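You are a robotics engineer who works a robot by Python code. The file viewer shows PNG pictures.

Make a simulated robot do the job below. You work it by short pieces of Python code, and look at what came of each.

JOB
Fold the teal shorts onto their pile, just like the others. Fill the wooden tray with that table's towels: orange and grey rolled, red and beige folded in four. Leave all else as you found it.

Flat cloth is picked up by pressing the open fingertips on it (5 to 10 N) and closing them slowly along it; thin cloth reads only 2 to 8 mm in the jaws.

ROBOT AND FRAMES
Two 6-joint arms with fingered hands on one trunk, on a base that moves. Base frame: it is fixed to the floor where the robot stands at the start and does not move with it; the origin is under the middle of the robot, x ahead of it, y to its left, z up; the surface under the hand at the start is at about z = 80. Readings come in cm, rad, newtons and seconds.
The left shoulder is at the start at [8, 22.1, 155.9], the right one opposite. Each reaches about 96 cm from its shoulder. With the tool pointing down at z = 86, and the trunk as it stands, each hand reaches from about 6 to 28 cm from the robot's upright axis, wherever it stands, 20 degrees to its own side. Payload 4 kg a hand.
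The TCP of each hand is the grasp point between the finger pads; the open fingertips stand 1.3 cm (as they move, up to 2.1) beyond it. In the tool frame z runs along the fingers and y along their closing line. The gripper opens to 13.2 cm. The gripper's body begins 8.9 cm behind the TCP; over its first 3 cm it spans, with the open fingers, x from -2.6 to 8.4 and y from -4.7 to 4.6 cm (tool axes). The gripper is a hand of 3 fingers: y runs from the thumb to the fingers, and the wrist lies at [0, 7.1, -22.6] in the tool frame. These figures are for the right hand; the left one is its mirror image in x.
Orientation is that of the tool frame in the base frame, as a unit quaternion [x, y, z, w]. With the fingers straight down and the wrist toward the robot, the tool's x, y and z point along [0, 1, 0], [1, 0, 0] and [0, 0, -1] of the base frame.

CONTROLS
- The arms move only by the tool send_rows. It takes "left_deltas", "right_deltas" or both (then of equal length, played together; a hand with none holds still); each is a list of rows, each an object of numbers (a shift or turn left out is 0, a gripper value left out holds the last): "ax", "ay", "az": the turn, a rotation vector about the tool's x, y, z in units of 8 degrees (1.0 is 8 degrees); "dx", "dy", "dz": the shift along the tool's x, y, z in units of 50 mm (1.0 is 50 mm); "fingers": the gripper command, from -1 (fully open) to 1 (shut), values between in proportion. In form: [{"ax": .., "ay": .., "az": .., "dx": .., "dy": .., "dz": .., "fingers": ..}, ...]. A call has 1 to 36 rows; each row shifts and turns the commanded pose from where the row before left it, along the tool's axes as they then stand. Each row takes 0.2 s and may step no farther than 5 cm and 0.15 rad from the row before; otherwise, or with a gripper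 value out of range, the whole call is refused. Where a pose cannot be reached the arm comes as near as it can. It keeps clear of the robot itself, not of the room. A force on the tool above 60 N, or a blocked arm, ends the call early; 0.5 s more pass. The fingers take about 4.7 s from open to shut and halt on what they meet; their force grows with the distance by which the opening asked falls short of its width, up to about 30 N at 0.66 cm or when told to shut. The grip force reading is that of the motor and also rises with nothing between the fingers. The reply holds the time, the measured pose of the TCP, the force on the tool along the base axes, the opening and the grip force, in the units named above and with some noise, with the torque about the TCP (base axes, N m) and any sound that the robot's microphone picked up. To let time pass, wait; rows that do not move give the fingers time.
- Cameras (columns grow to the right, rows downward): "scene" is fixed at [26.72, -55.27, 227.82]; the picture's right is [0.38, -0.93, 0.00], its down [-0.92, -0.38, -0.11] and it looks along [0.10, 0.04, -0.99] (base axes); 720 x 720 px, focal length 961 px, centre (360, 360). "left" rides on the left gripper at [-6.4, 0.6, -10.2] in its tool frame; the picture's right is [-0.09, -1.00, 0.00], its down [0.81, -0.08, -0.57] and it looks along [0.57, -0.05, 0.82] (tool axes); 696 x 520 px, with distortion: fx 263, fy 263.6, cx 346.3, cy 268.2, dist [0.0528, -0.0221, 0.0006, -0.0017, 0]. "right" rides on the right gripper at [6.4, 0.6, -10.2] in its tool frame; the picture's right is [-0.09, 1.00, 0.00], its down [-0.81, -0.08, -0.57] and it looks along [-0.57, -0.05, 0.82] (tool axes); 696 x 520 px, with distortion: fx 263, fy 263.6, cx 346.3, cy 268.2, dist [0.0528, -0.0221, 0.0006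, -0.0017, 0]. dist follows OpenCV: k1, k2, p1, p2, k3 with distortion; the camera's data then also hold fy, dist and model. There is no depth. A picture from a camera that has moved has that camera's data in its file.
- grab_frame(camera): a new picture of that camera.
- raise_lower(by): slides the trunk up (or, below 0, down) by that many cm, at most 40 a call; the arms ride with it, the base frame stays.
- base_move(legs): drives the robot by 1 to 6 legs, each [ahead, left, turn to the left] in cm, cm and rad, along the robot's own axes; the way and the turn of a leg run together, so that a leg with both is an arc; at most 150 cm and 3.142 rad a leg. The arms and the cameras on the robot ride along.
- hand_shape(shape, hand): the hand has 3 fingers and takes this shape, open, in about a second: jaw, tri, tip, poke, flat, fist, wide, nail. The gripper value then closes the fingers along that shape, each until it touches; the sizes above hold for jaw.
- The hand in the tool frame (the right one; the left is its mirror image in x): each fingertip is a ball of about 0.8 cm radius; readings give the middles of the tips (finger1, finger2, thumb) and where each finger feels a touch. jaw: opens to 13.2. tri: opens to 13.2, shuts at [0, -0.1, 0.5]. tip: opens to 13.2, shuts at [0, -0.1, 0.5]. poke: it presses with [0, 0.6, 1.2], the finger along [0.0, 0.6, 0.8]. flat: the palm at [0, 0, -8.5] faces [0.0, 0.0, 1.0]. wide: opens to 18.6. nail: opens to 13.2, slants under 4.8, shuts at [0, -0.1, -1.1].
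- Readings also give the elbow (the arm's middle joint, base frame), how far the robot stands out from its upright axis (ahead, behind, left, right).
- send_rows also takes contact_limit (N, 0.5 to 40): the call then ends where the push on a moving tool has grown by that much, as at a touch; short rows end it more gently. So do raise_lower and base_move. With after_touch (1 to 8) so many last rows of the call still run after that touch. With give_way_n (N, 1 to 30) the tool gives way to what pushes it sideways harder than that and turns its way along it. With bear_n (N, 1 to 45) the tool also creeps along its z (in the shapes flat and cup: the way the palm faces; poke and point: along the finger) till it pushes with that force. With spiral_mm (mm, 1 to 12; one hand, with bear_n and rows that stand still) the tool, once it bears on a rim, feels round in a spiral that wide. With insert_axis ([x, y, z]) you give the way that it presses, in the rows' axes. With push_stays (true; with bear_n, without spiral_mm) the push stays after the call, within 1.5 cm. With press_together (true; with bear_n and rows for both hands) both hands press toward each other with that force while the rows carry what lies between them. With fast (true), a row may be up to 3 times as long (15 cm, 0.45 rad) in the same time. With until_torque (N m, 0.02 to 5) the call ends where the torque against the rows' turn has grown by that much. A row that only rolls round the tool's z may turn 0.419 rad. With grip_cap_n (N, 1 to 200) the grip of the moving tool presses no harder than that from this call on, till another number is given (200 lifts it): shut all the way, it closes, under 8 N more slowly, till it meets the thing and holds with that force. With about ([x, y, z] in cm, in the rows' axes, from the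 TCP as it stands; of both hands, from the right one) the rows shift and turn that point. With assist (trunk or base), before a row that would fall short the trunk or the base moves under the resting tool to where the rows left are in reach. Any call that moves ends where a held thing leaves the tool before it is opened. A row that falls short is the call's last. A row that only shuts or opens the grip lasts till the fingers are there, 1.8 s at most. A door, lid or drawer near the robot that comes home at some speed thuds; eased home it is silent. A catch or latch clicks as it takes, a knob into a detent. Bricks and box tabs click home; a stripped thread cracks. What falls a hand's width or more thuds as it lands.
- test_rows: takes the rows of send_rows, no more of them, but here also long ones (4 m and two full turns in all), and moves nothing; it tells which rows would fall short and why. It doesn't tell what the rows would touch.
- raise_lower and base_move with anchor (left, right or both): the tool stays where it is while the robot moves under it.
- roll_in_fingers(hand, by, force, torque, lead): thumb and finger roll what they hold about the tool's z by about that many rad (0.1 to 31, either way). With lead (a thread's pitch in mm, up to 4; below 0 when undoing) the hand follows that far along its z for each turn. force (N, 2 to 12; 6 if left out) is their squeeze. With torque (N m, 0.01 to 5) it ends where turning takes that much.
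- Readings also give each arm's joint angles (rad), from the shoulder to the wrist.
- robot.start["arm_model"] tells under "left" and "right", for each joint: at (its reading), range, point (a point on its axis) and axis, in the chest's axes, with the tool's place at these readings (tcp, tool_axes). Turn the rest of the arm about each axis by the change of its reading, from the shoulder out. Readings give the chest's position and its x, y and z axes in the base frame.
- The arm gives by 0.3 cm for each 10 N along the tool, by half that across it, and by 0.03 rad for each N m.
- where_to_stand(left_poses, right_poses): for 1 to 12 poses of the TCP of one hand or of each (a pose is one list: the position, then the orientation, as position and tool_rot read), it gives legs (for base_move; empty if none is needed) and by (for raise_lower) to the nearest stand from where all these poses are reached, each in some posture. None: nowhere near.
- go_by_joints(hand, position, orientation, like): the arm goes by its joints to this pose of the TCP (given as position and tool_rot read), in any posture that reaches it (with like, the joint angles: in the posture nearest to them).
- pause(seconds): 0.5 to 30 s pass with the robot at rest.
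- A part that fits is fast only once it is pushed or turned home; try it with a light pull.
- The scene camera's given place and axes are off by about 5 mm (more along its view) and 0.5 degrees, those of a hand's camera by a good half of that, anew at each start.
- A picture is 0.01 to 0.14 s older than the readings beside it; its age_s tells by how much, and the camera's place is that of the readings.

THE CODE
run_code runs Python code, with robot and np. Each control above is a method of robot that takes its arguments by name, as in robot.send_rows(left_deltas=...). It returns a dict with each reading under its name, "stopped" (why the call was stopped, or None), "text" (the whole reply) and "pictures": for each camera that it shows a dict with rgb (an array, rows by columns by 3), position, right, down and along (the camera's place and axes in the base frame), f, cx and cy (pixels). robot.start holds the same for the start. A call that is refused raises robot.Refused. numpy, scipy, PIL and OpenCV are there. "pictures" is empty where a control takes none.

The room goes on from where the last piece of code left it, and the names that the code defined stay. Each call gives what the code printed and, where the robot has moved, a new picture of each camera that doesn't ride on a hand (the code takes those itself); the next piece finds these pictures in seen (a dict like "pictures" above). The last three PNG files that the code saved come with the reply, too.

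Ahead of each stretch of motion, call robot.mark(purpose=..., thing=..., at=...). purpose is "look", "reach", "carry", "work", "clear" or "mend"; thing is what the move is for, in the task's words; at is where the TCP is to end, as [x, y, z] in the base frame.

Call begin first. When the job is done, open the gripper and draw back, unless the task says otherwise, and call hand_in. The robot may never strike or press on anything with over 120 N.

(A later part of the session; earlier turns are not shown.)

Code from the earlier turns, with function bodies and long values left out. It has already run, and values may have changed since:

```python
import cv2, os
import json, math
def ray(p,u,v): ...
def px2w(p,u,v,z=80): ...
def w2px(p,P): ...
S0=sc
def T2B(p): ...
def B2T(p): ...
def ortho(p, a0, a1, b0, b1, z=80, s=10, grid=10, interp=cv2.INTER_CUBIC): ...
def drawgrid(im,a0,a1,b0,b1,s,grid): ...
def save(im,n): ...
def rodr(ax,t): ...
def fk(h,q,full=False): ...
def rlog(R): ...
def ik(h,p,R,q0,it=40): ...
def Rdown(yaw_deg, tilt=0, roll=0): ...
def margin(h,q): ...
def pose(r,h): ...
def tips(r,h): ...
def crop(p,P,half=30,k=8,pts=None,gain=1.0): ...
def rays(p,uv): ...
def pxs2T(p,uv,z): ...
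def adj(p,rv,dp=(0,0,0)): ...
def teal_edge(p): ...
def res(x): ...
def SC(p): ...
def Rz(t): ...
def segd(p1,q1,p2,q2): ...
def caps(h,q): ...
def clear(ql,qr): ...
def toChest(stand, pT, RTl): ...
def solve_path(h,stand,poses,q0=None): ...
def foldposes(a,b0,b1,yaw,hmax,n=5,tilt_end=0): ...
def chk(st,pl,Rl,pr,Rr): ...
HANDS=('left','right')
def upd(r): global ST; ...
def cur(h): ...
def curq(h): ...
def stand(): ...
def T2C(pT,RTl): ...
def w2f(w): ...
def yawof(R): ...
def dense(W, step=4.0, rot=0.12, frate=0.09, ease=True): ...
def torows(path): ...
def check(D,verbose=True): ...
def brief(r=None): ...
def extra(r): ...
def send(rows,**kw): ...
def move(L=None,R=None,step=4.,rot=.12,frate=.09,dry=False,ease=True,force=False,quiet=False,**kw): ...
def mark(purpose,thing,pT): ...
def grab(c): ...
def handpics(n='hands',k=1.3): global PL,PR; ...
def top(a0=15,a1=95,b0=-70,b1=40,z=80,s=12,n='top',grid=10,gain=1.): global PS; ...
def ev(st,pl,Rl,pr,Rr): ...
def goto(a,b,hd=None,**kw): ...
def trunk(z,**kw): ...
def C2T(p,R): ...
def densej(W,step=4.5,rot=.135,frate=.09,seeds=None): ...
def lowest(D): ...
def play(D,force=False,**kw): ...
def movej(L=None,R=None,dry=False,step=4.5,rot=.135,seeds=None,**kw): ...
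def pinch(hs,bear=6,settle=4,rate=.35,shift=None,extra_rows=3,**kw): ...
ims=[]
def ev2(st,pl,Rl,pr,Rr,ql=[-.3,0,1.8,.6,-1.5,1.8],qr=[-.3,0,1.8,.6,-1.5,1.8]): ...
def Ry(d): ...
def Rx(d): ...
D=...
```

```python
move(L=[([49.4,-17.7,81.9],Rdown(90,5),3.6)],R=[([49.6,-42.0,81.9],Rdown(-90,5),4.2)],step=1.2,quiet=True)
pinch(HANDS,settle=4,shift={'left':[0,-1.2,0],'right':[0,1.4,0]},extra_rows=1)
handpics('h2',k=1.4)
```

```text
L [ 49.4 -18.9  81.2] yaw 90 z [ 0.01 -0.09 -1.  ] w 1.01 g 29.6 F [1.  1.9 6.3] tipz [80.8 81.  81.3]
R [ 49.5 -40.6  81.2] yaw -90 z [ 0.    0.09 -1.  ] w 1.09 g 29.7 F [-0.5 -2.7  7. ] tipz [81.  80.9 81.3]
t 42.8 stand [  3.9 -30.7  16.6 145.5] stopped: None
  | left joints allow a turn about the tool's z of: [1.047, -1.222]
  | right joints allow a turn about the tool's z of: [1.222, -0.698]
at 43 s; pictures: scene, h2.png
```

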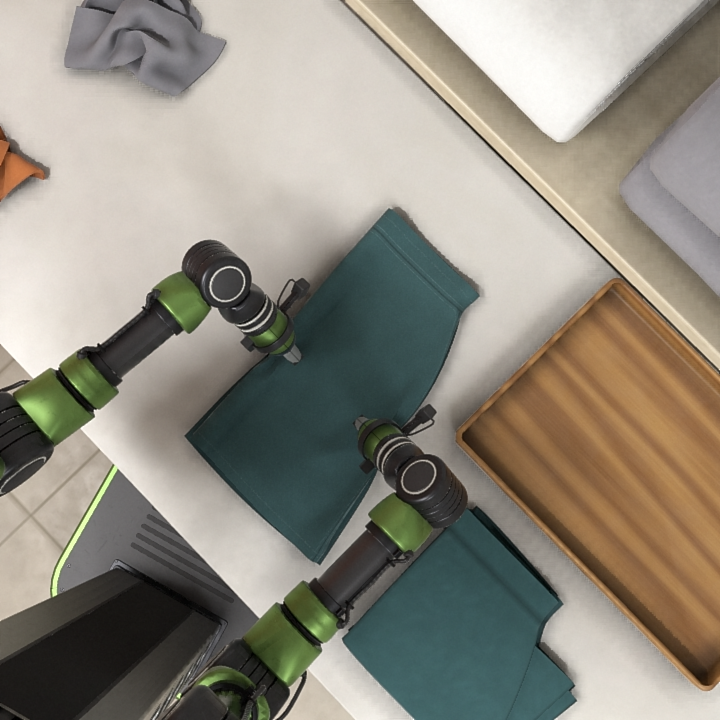

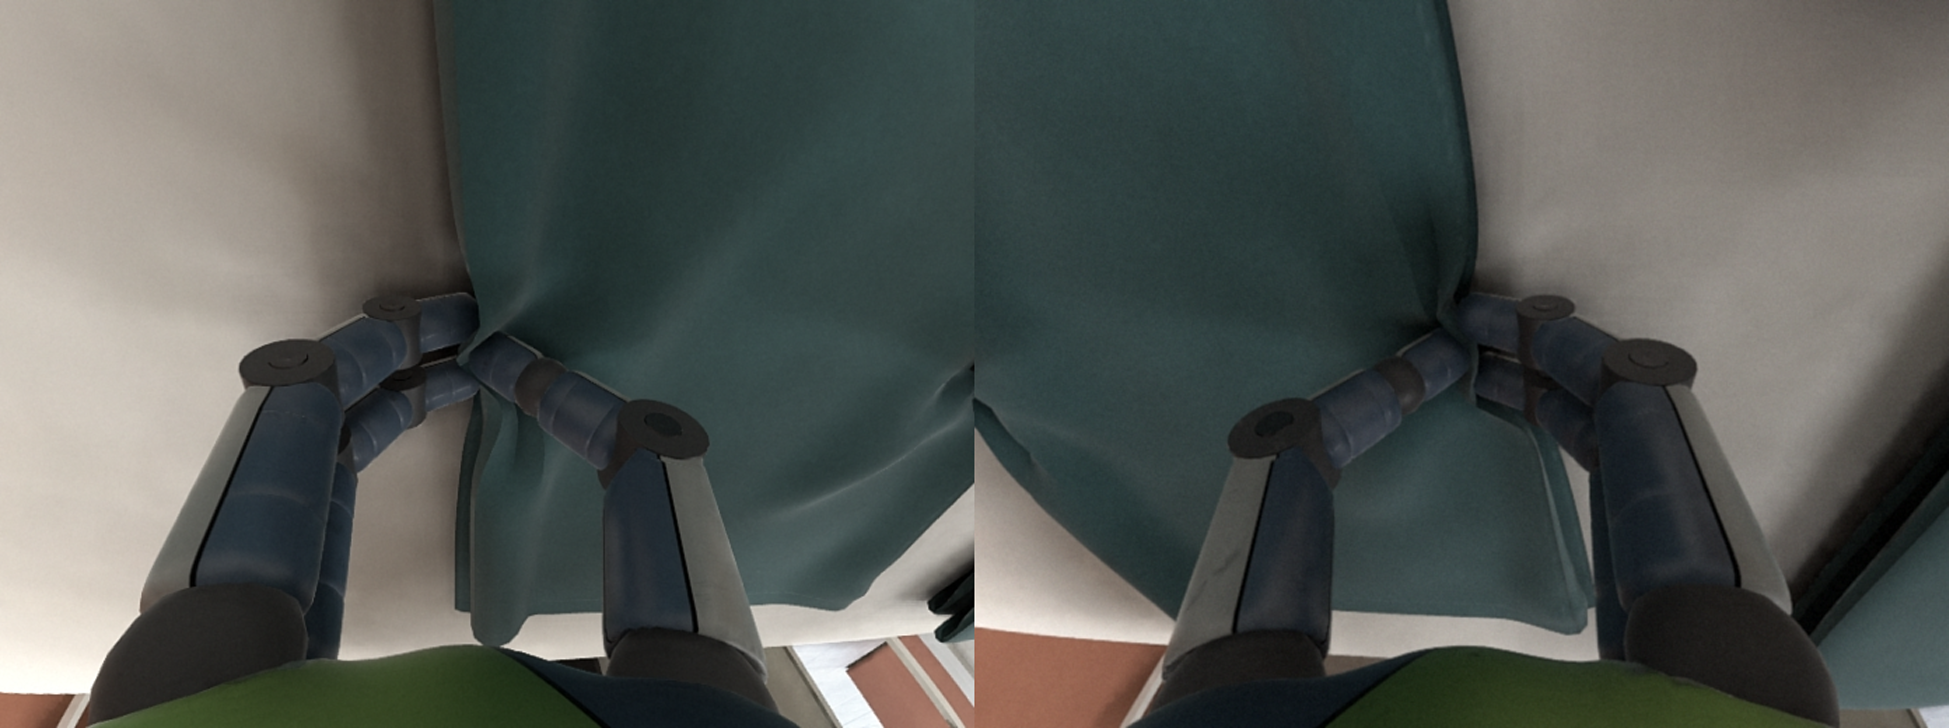

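```python
mark('carry','teal shorts',[25.5,-59,86])
move(L=[([49.4,-18.8,86],Rdown(90,3)),([50.5,-18.6,100.5],Ry(-15)@Rdown(90,3))],R=[([49.5,-40.7,86],Rdown(-90,3)),([50.5,-40.9,100.5],Ry(-15)@Rdown(-90,3))],step=2.5)
handpics('h1',k=1.4)
trunk(157.5)
handpics('h2',k=1.4)
```

```text
10 rows {'left': 'err 0.01@10 marg 0.31 jump 0.10 zlink 103 q [-0.37, 0.12, 1.96, 0.74, -1.7, 1.79]', 'right': 'err 0.01@1 marg 0.25 jump 0.09 zlink 103 q [0.27, -0.22, 2.31, 0.76, -1.75, 1.76]'} clear 12.1@3
L [ 50.6 -18.6 100.3] yaw 90 z [ 0.25 -0.05 -0.97] w 0.86 g 30.4 F [ 0.1 -0.5 -2.2] tipz [100.1  99.7 100.3]
R [ 50.5 -40.8 100.2] yaw -89 z [ 0.26  0.05 -0.97] w 0.94 g 29.8 F [-0.8  0.9  0.3] tipz [100.2  99.6 100.3]
t 45.3 stand [  3.9 -30.7  16.6 145.5] stopped: None
  | left joints allow a turn about the tool's z of: [0.349, -1.222]
  | right joints allow a turn about the tool's z of: [1.222, -0.349]
L [ 50.6 -18.6 112.1] yaw 89 z [ 0.25 -0.05 -0.97] w 0.86 g 30.0 F [-0.4 -0.4 -2.7] tipz [112.  111.5 112.2]
R [ 50.5 -40.8 112.2] yaw -89 z [ 0.26  0.05 -0.97] w 0.94 g 30.4 F [-0.8  0.9  0. ] tipz [112.1 111.5 112.2]
t 48.2 stand [  3.9 -30.7  16.6 157.5] stopped: None
at 48 s; pictures: scene, h1.png, h2.png
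```

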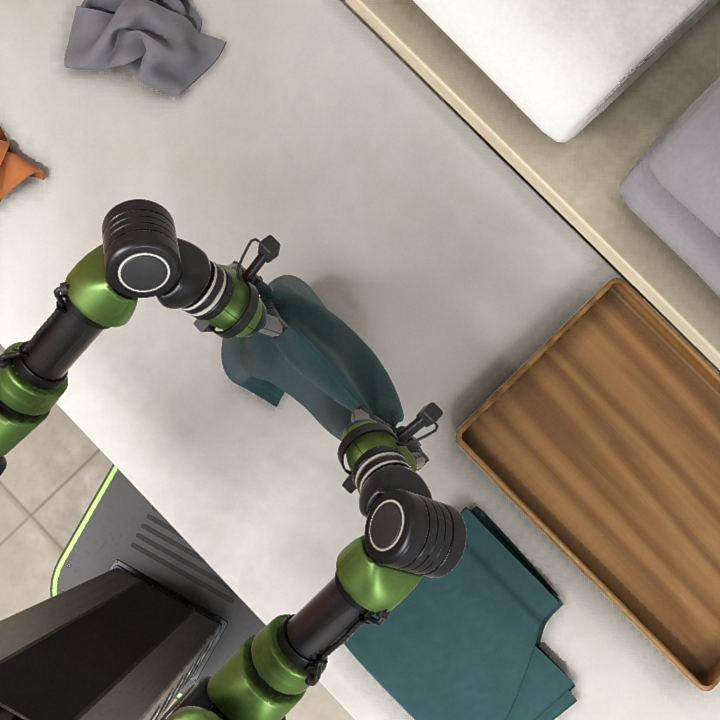

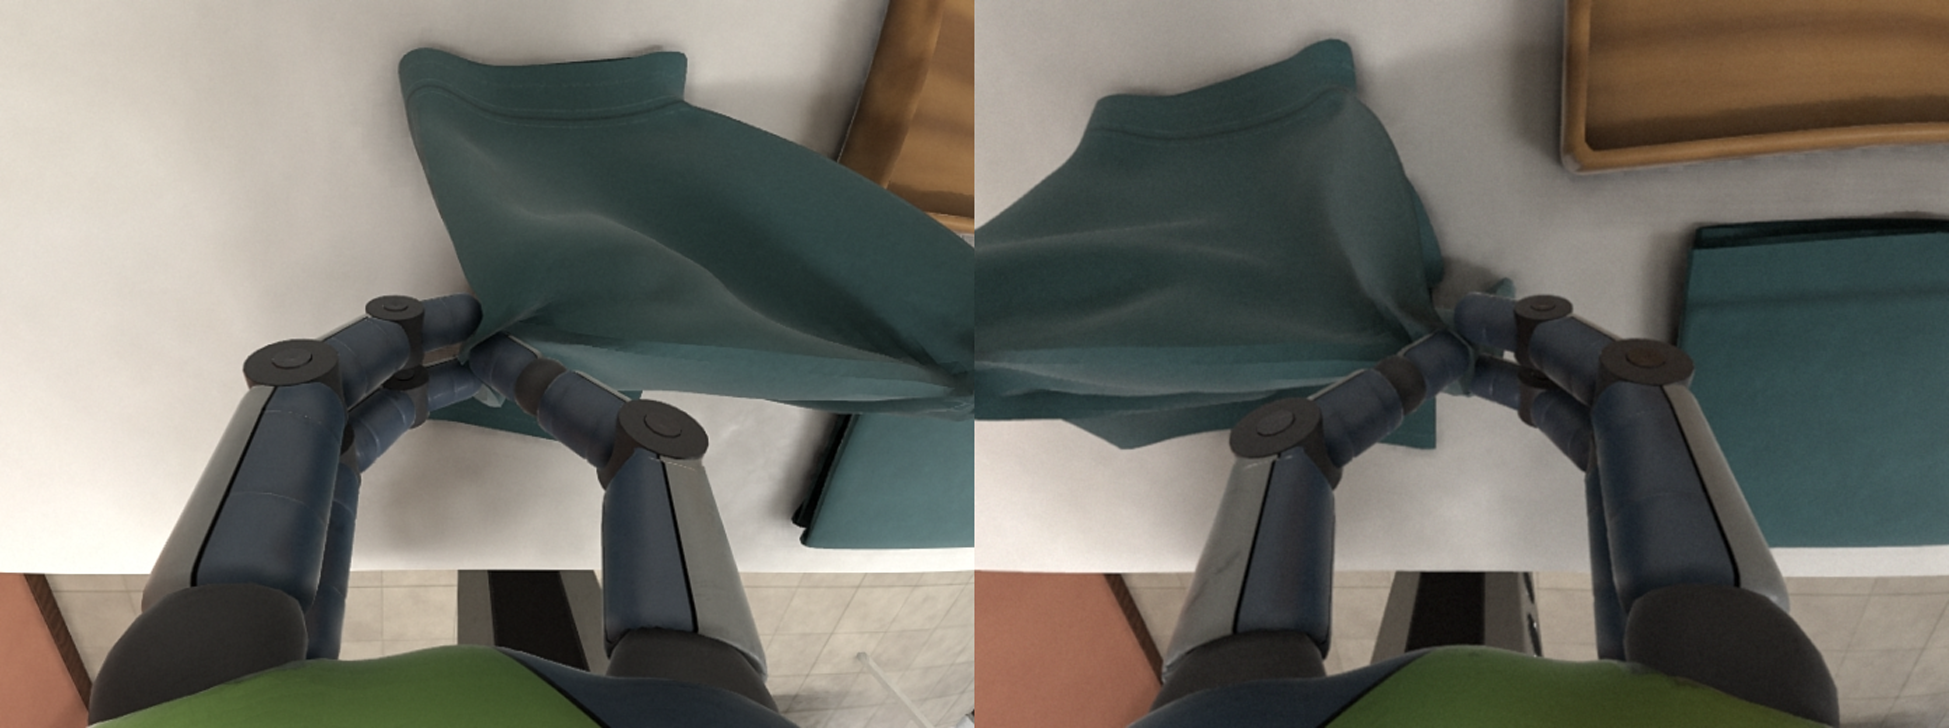

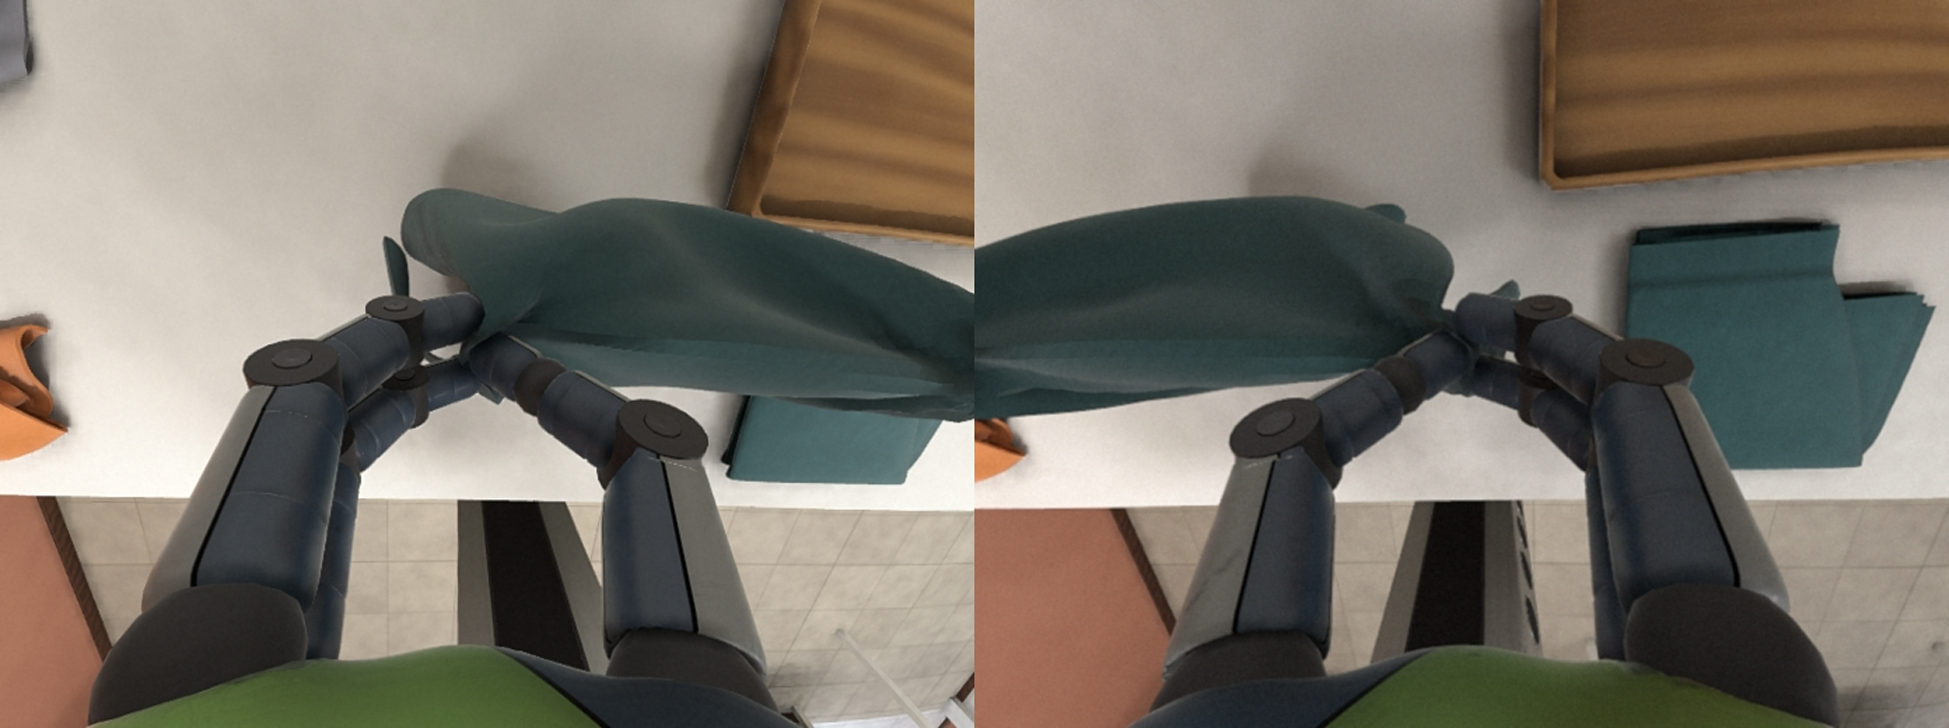

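```python
def rel2now(tstand,p,R):
    s=stand(); Rr=Rz(math.radians(s[2]-tstand[2]))
    q=Rr@(np.array(p,float)-[tstand[0],tstand[1],0])+[s[0],s[1],s[3]-tstand[3]]
    return q,Rr@R
TS=(-10,-70,0,157.5)
pl,Rl=rel2now(TS,[53,-58.9,116.5],Ry(-35)@Rdown(90,0)); pr,Rr=rel2now(TS,[53,-82.2,116.5],Ry(-35)@Rdown(-90,0))
print(pl,pr)
for a,z,p in [(53,116.5,35),(40,100,50),(26,86,60)]:
    print(a,z,p,ev2(TS,[a,-58.9,z],Ry(-p)@Rdown(90),[a,-82.2,z],Ry(-p)@Rdown(-90)))
move(L=[(pl,Rl)],R=[(pr,Rr)],step=3)
goto(*TS[:3])
handpics('h2',k=1.4)
```

```text
[ 61.09514759  -2.00198118 116.5       ] [ 67.76401908 -24.32721696 116.5       ]
53 116.5 35 (12.3, 0.56, 0.55, [-0.09, 0.18, 1.9, 0.65, -1.45, 1.57], [-0.07, 0.18, 1.9, 0.66, -1.46, 1.56])
40 100 50 (12.3, 0.73, 0.73, [-0.15, -0.34, 1.83, 0.89, -0.78, 0.96], [-0.12, -0.34, 1.83, 0.91, -0.8, 0.93])
26 86 60 (12.3, 0.58, 0.66, [-0.41, -0.49, 1.34, 2.28, -0.44, -0.55], [-0.35, -0.49, 1.34, 2.19, -0.48, -0.49])
11 rows {'left': 'err 0.01@11 marg 0.31 jump 0.04 zlink 121 q [-0.09, 0.19, 1.9, 0.65, -1.45, 1.57]', 'right': 'err 0.01@11 marg 0.27 jump 0.06 zlink 120 q [-0.07, 0.19, 1.9, 0.66, -1.46, 1.56]'} clear 12.1@6
L [ 61.   -2.  116.7] yaw 106 z [ 0.56  0.16 -0.82] w 0.82 g 30.1 F [-0.7 -1.5 -3.3] tipz [117.  115.8 116.7]
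R [ 67.7 -24.2 116.6] yaw -73 z [ 0.55  0.16 -0.82] w 0.94 g 29.8 F [-1.7  1.1  1.4] tipz [117.1 115.7 116.6]
t 54.2 stand [  3.9 -30.7  16.6 157.5] stopped: None
  | left joints allow a turn about the tool's z of: [0.873, -1.222]
  | right joints allow a turn about the tool's z of: [1.222, -0.873]
L [ 53.3 -58.7 116.6] yaw 90 z [ 0.58 -0.01 -0.82] w 0.82 g 30.5 F [-0.9 -1.3 -3.3] tipz [116.9 115.7 116.6]
R [ 53.3 -82.  116.6] yaw -90 z [ 0.57 -0.   -0.82] w 0.94 g 30.0 F [-1.4  1.8  1.7] tipz [117.1 115.7 116.6]
t 57.0 stand [-9.800e+00 -7.030e+01 -1.000e-01  1.575e+02] stopped: None
at 57 s; pictures: scene, h2.png
```

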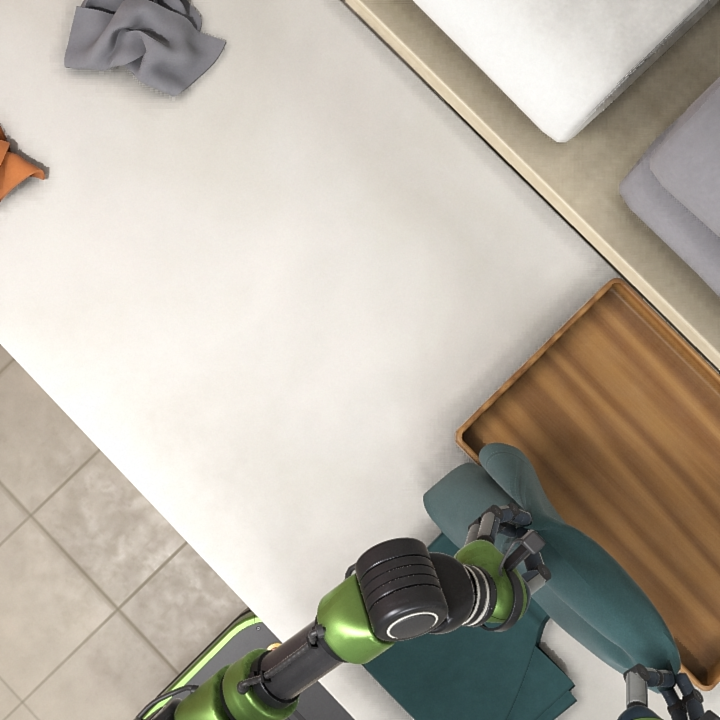

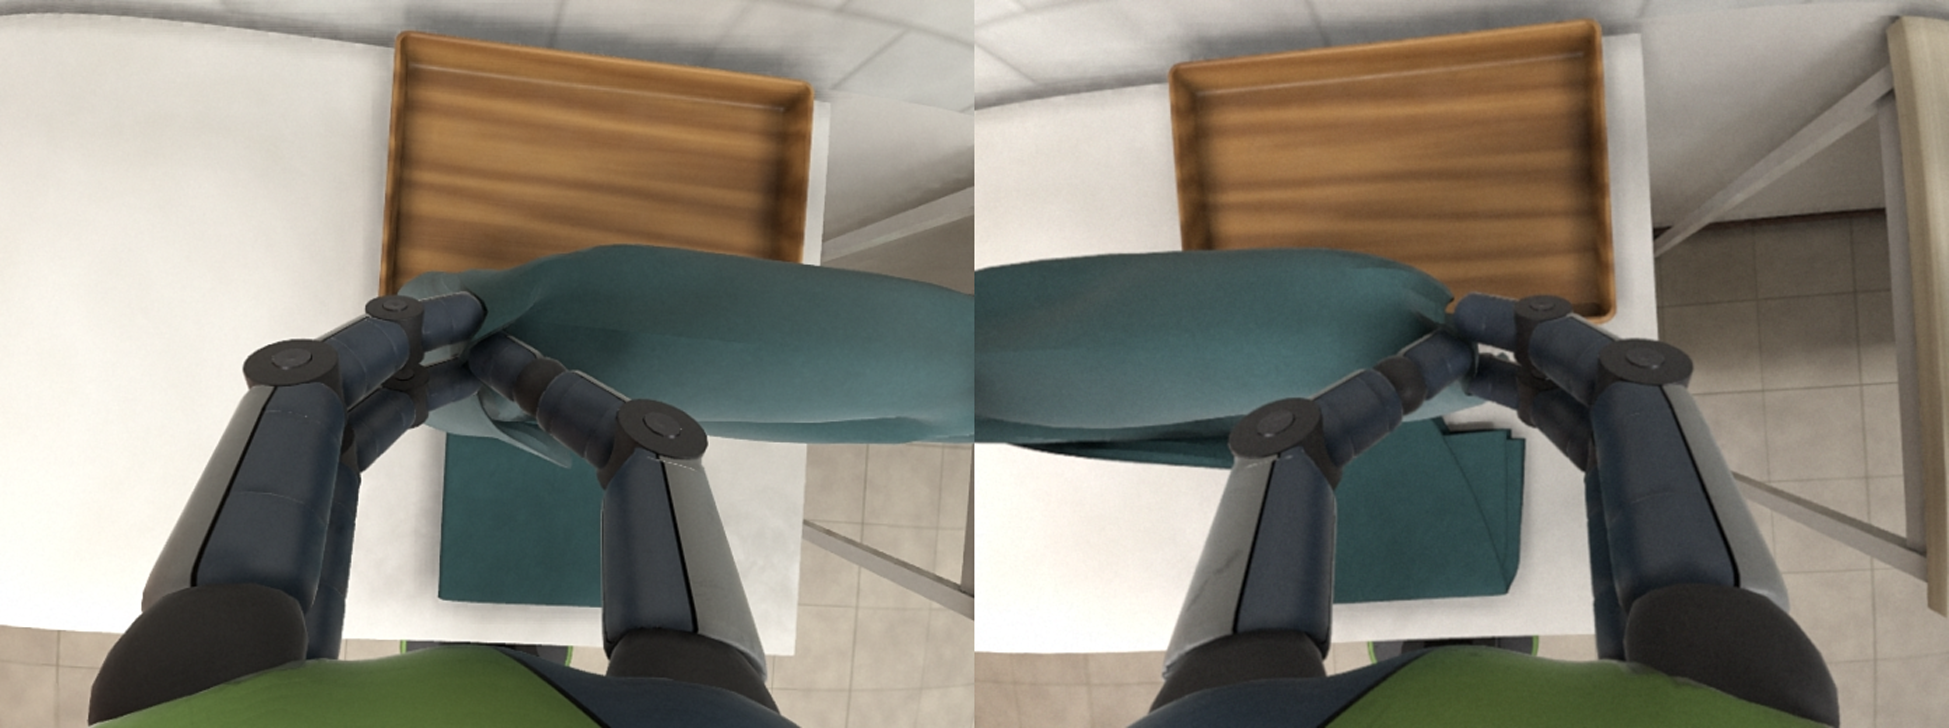

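```python
PS=grab('scene')
save(np.hstack([drawgrid(np.clip(ortho(PS,35,70,-85,-45,z=z,s=22,grid=0)*1.5,0,255).astype(np.uint8),35,70,-85,-45,22,5) for z in (88,96)]),'o')
save(cv2.resize(np.clip(np.hstack([PL['rgb'][150:400,230:696],PR['rgb'][150:400,0:466]])*1.5,0,255).astype(np.uint8),None,fx=2,fy=2,interpolation=cv2.INTER_CUBIC),'z')
```

```text
at 60 s; pictures: o.png, z.png
```

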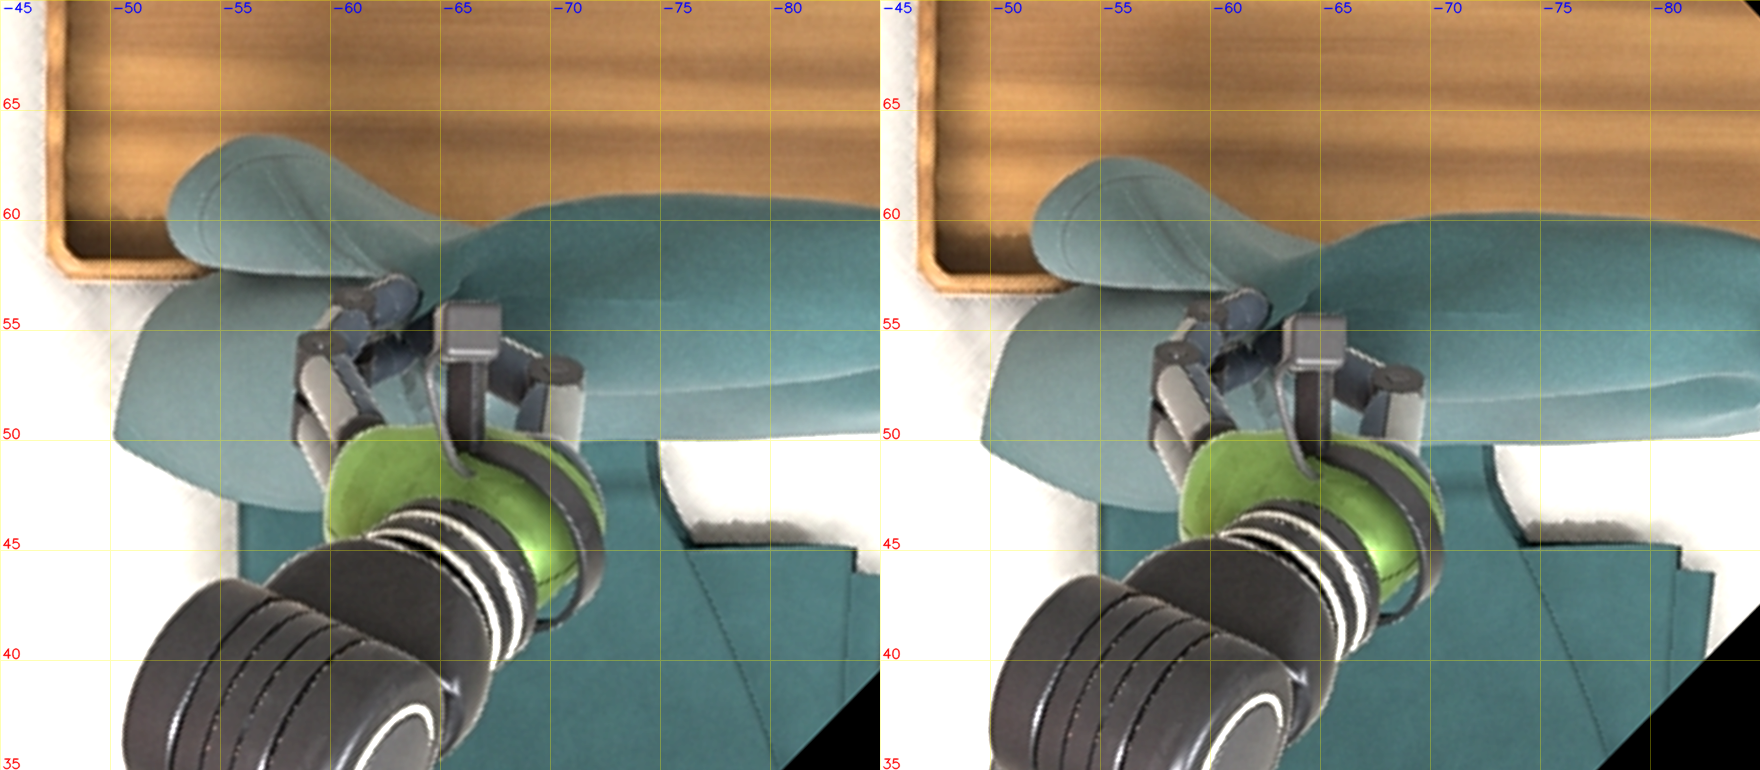

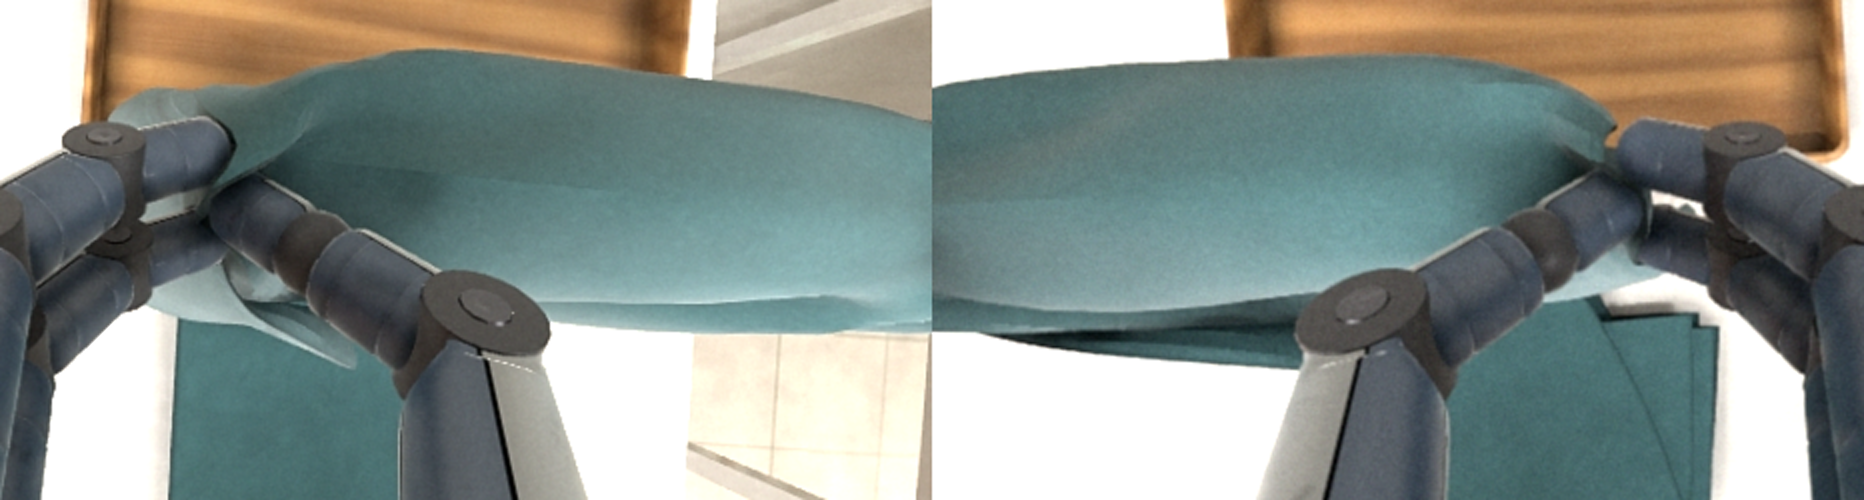

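```python
TS=stand()
for a,z,p,t in [(53,116.5,15,60),(50,108,25,60),(40,99,45,55),(26,86.5,60,45),(26,86.5,70,55)]:
    print(a,z,p,t,ev2(TS,[a,-57.8,z],Ry(-p)@Rdown(90,t),[a,-83,z],Ry(-p)@Rdown(-90,t),curq('left'),curq('right')))
D=move(L=[([53,-57.8,115.5],Ry(-20)@Rdown(90,62))],R=[([53,-82.8,115.5],Ry(-20)@Rdown(-90,62))],dry=True)
```

```text
53 116.5 15 60 (22.4, 0.14, 0.14, [0.25, 0.49, 1.05, 1.74, -1.87, 1.33], [0.25, 0.49, 1.04, 1.74, -1.87, 1.32])
50 108 25 60 (22.4, 0.07, 0.07, [0.27, 0.44, 0.87, 1.64, -1.94, 0.91], [0.26, 0.44, 0.86, 1.64, -1.94, 0.9])
40 99 45 55 (22.1, 0.04, 0.04, [0.35, 0.14, 1.03, 1.46, -1.97, 0.37], [0.34, 0.14, 1.02, 1.47, -1.96, 0.37])
26 86.5 60 45 (21.4, 0.15, 0.16, [0.57, -0.06, 0.8, 1.16, -1.86, -0.38], [0.55, -0.06, 0.79, 1.17, -1.85, -0.38])
26 86.5 70 55 (False, False)
12 rows {'left': 'err 0.00@0 marg 0.11 jump 0.13 zlink 120 q [0.24, 0.49, 1.0, 1.75, -1.89, 1.19]', 'right': 'err 0.00@0 marg 0.09 jump 0.14 zlink 120 q [0.26, 0.5, 0.97, 1.75, -1.92, 1.18]'} clear 12.4@0
every row is in reach
left fingertips at the last pose, as now bent (base frame): [[26.8, -74.8, 115.2], [24.6, -73.9, 114.6], [25.2, -74.3, 116.1]]
right fingertips at the last pose, as now bent (base frame): [[16.9, -97.8, 115.2], [14.8, -96.9, 114.4], [15.6, -96.9, 115.9]]
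at 61 s; pictures: scene
```

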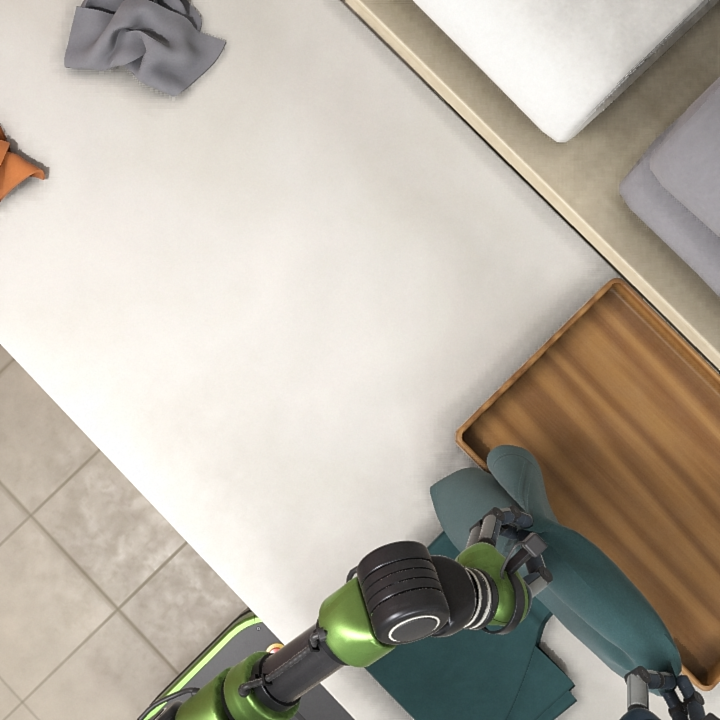

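```python
move(L=[([53,-57.8,115.5],Ry(-20)@Rdown(90,62))],R=[([53,-82.8,115.5],Ry(-20)@Rdown(-90,62))],rot=.1)
handpics('h2',k=1.4)
PS=grab('scene')
save(np.hstack([drawgrid(np.clip(ortho(PS,35,70,-85,-45,z=z,s=22,grid=0)*1.5,0,255).astype(np.uint8),35,70,-85,-45,22,5) for z in (88,)]),'o')
```

```text
14 rows {'left': 'err 0.00@0 marg 0.11 jump 0.11 zlink 120 q [0.24, 0.49, 1.0, 1.75, -1.89, 1.19]', 'right': 'err 0.00@0 marg 0.09 jump 0.12 zlink 120 q [0.26, 0.5, 0.97, 1.75, -1.92, 1.18]'} clear 12.4@0
L [ 52.9 -58.1 115.6] yaw 57 z [ 0.16 -0.88 -0.45] w 0.82 g 29.6 F [-0.1 -1.3 -2.2] tipz [115.1 114.6 116. ]
R [ 52.9 -83.1 115.5] yaw -57 z [ 0.16  0.88 -0.44] w 0.9 g 30.3 F [-1.6 -3.1  1. ] tipz [115.2 114.3 115.9]
t 64.4 stand [-9.800e+00 -7.030e+01 -1.000e-01  1.575e+02] stopped: None
  | left joints allow a turn about the tool's z of: [0.175, -1.571]
  | right joints allow a turn about the tool's z of: [1.571, -0.175]
at 65 s; pictures: scene, h2.png, o.png
```

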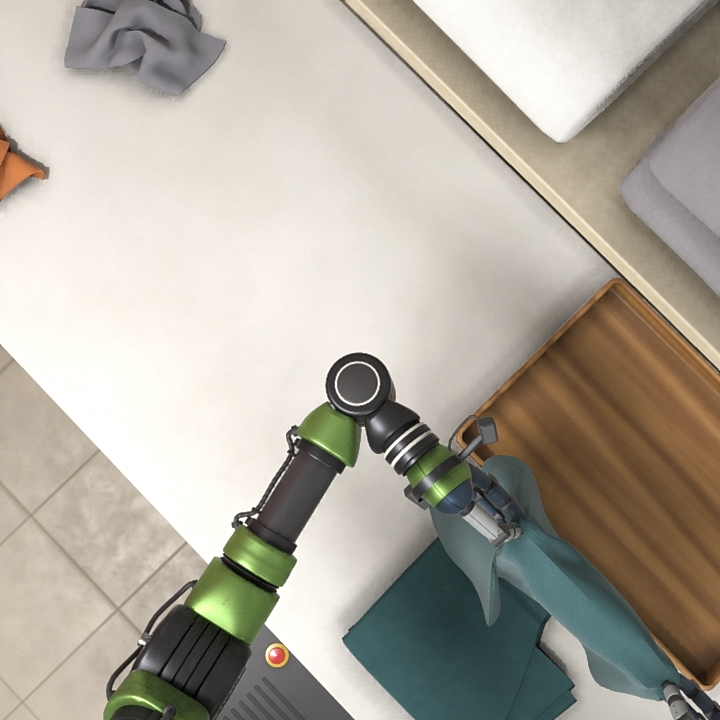

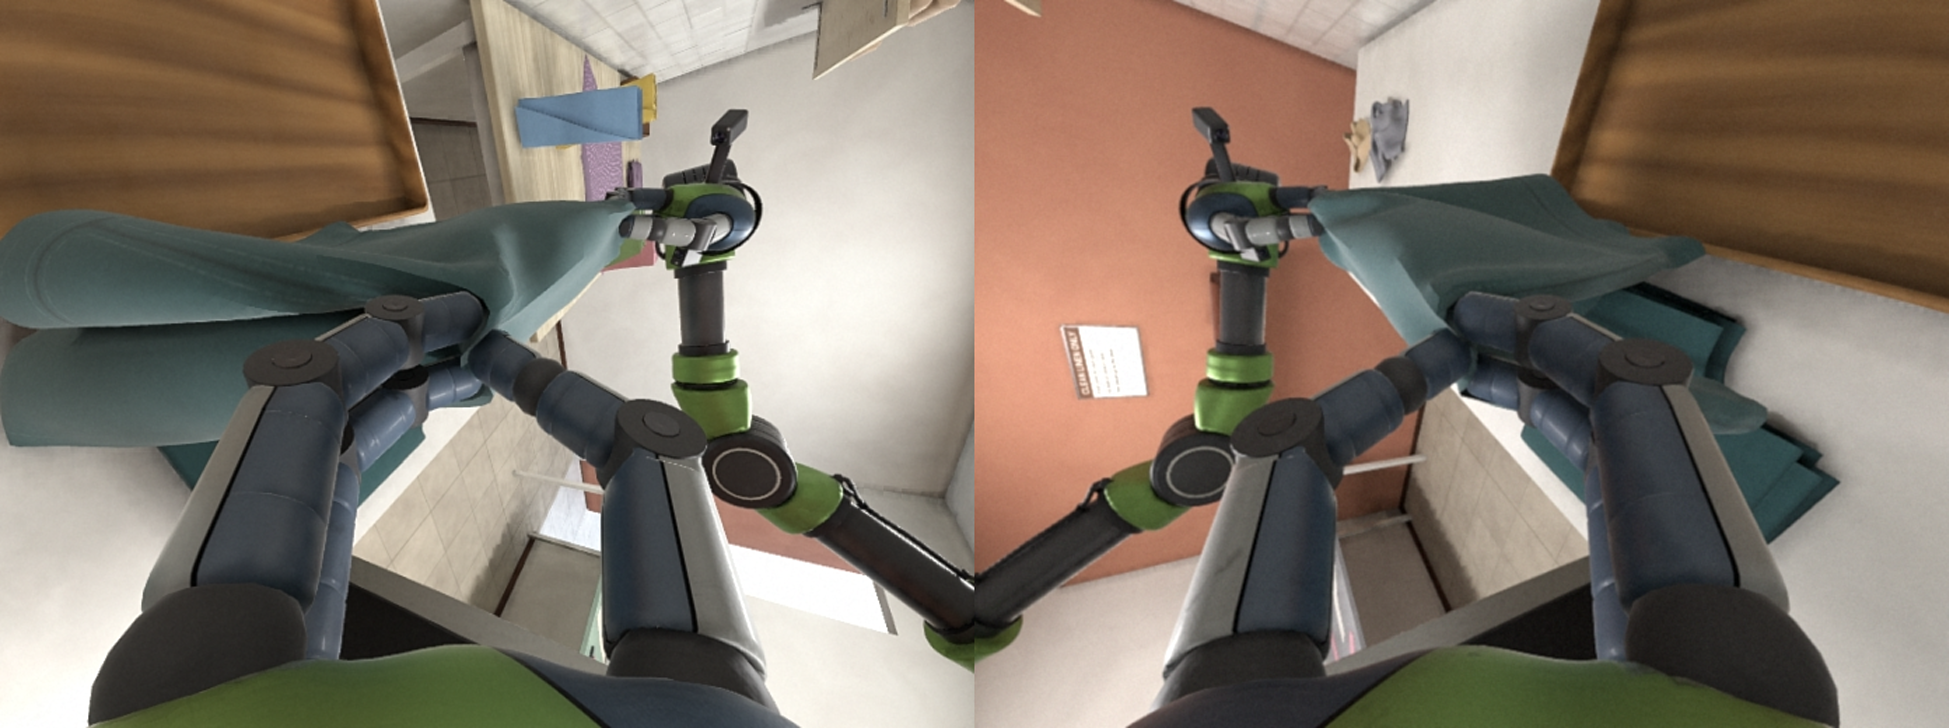

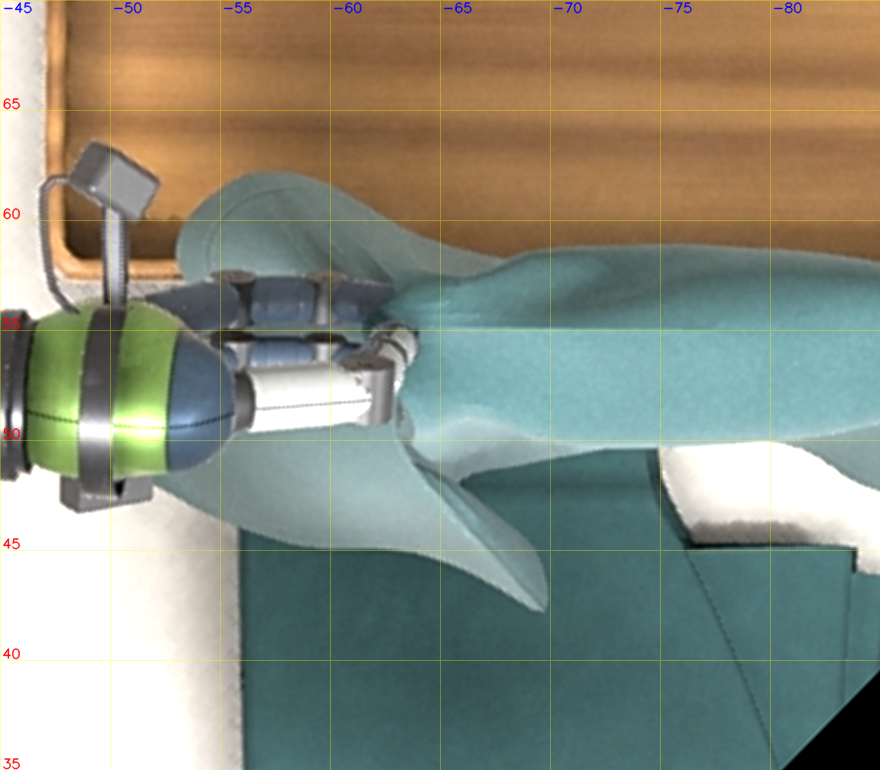

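```python
def zoom(p,u0,u1,v0,v1,k=3,gain=1.4,gamma=.9):
    c=p['rgb'][v0:v1,u0:u1]/255.
    return cv2.resize((np.clip(c*gain,0,1)**gamma*255).astype(np.uint8),None,fx=k,fy=k,interpolation=cv2.INTER_CUBIC)
def avg(c,n=6):
    ps=[grab(c) for _ in range(n)]; p=dict(ps[-1]); p['rgb']=np.mean([q['rgb'] for q in ps],0).astype(np.uint8); return p
PL,PR=grab('left'),grab('right')
save(zoom(PL,0,480,100,400),'zl'); save(zoom(PR,216,696,80,420),'zr'); save(zoom(grab('scene'),400,720,400,720,4),'zs')
```

```text
at 65 s; pictures: zl.png, zr.png, zs.png
```

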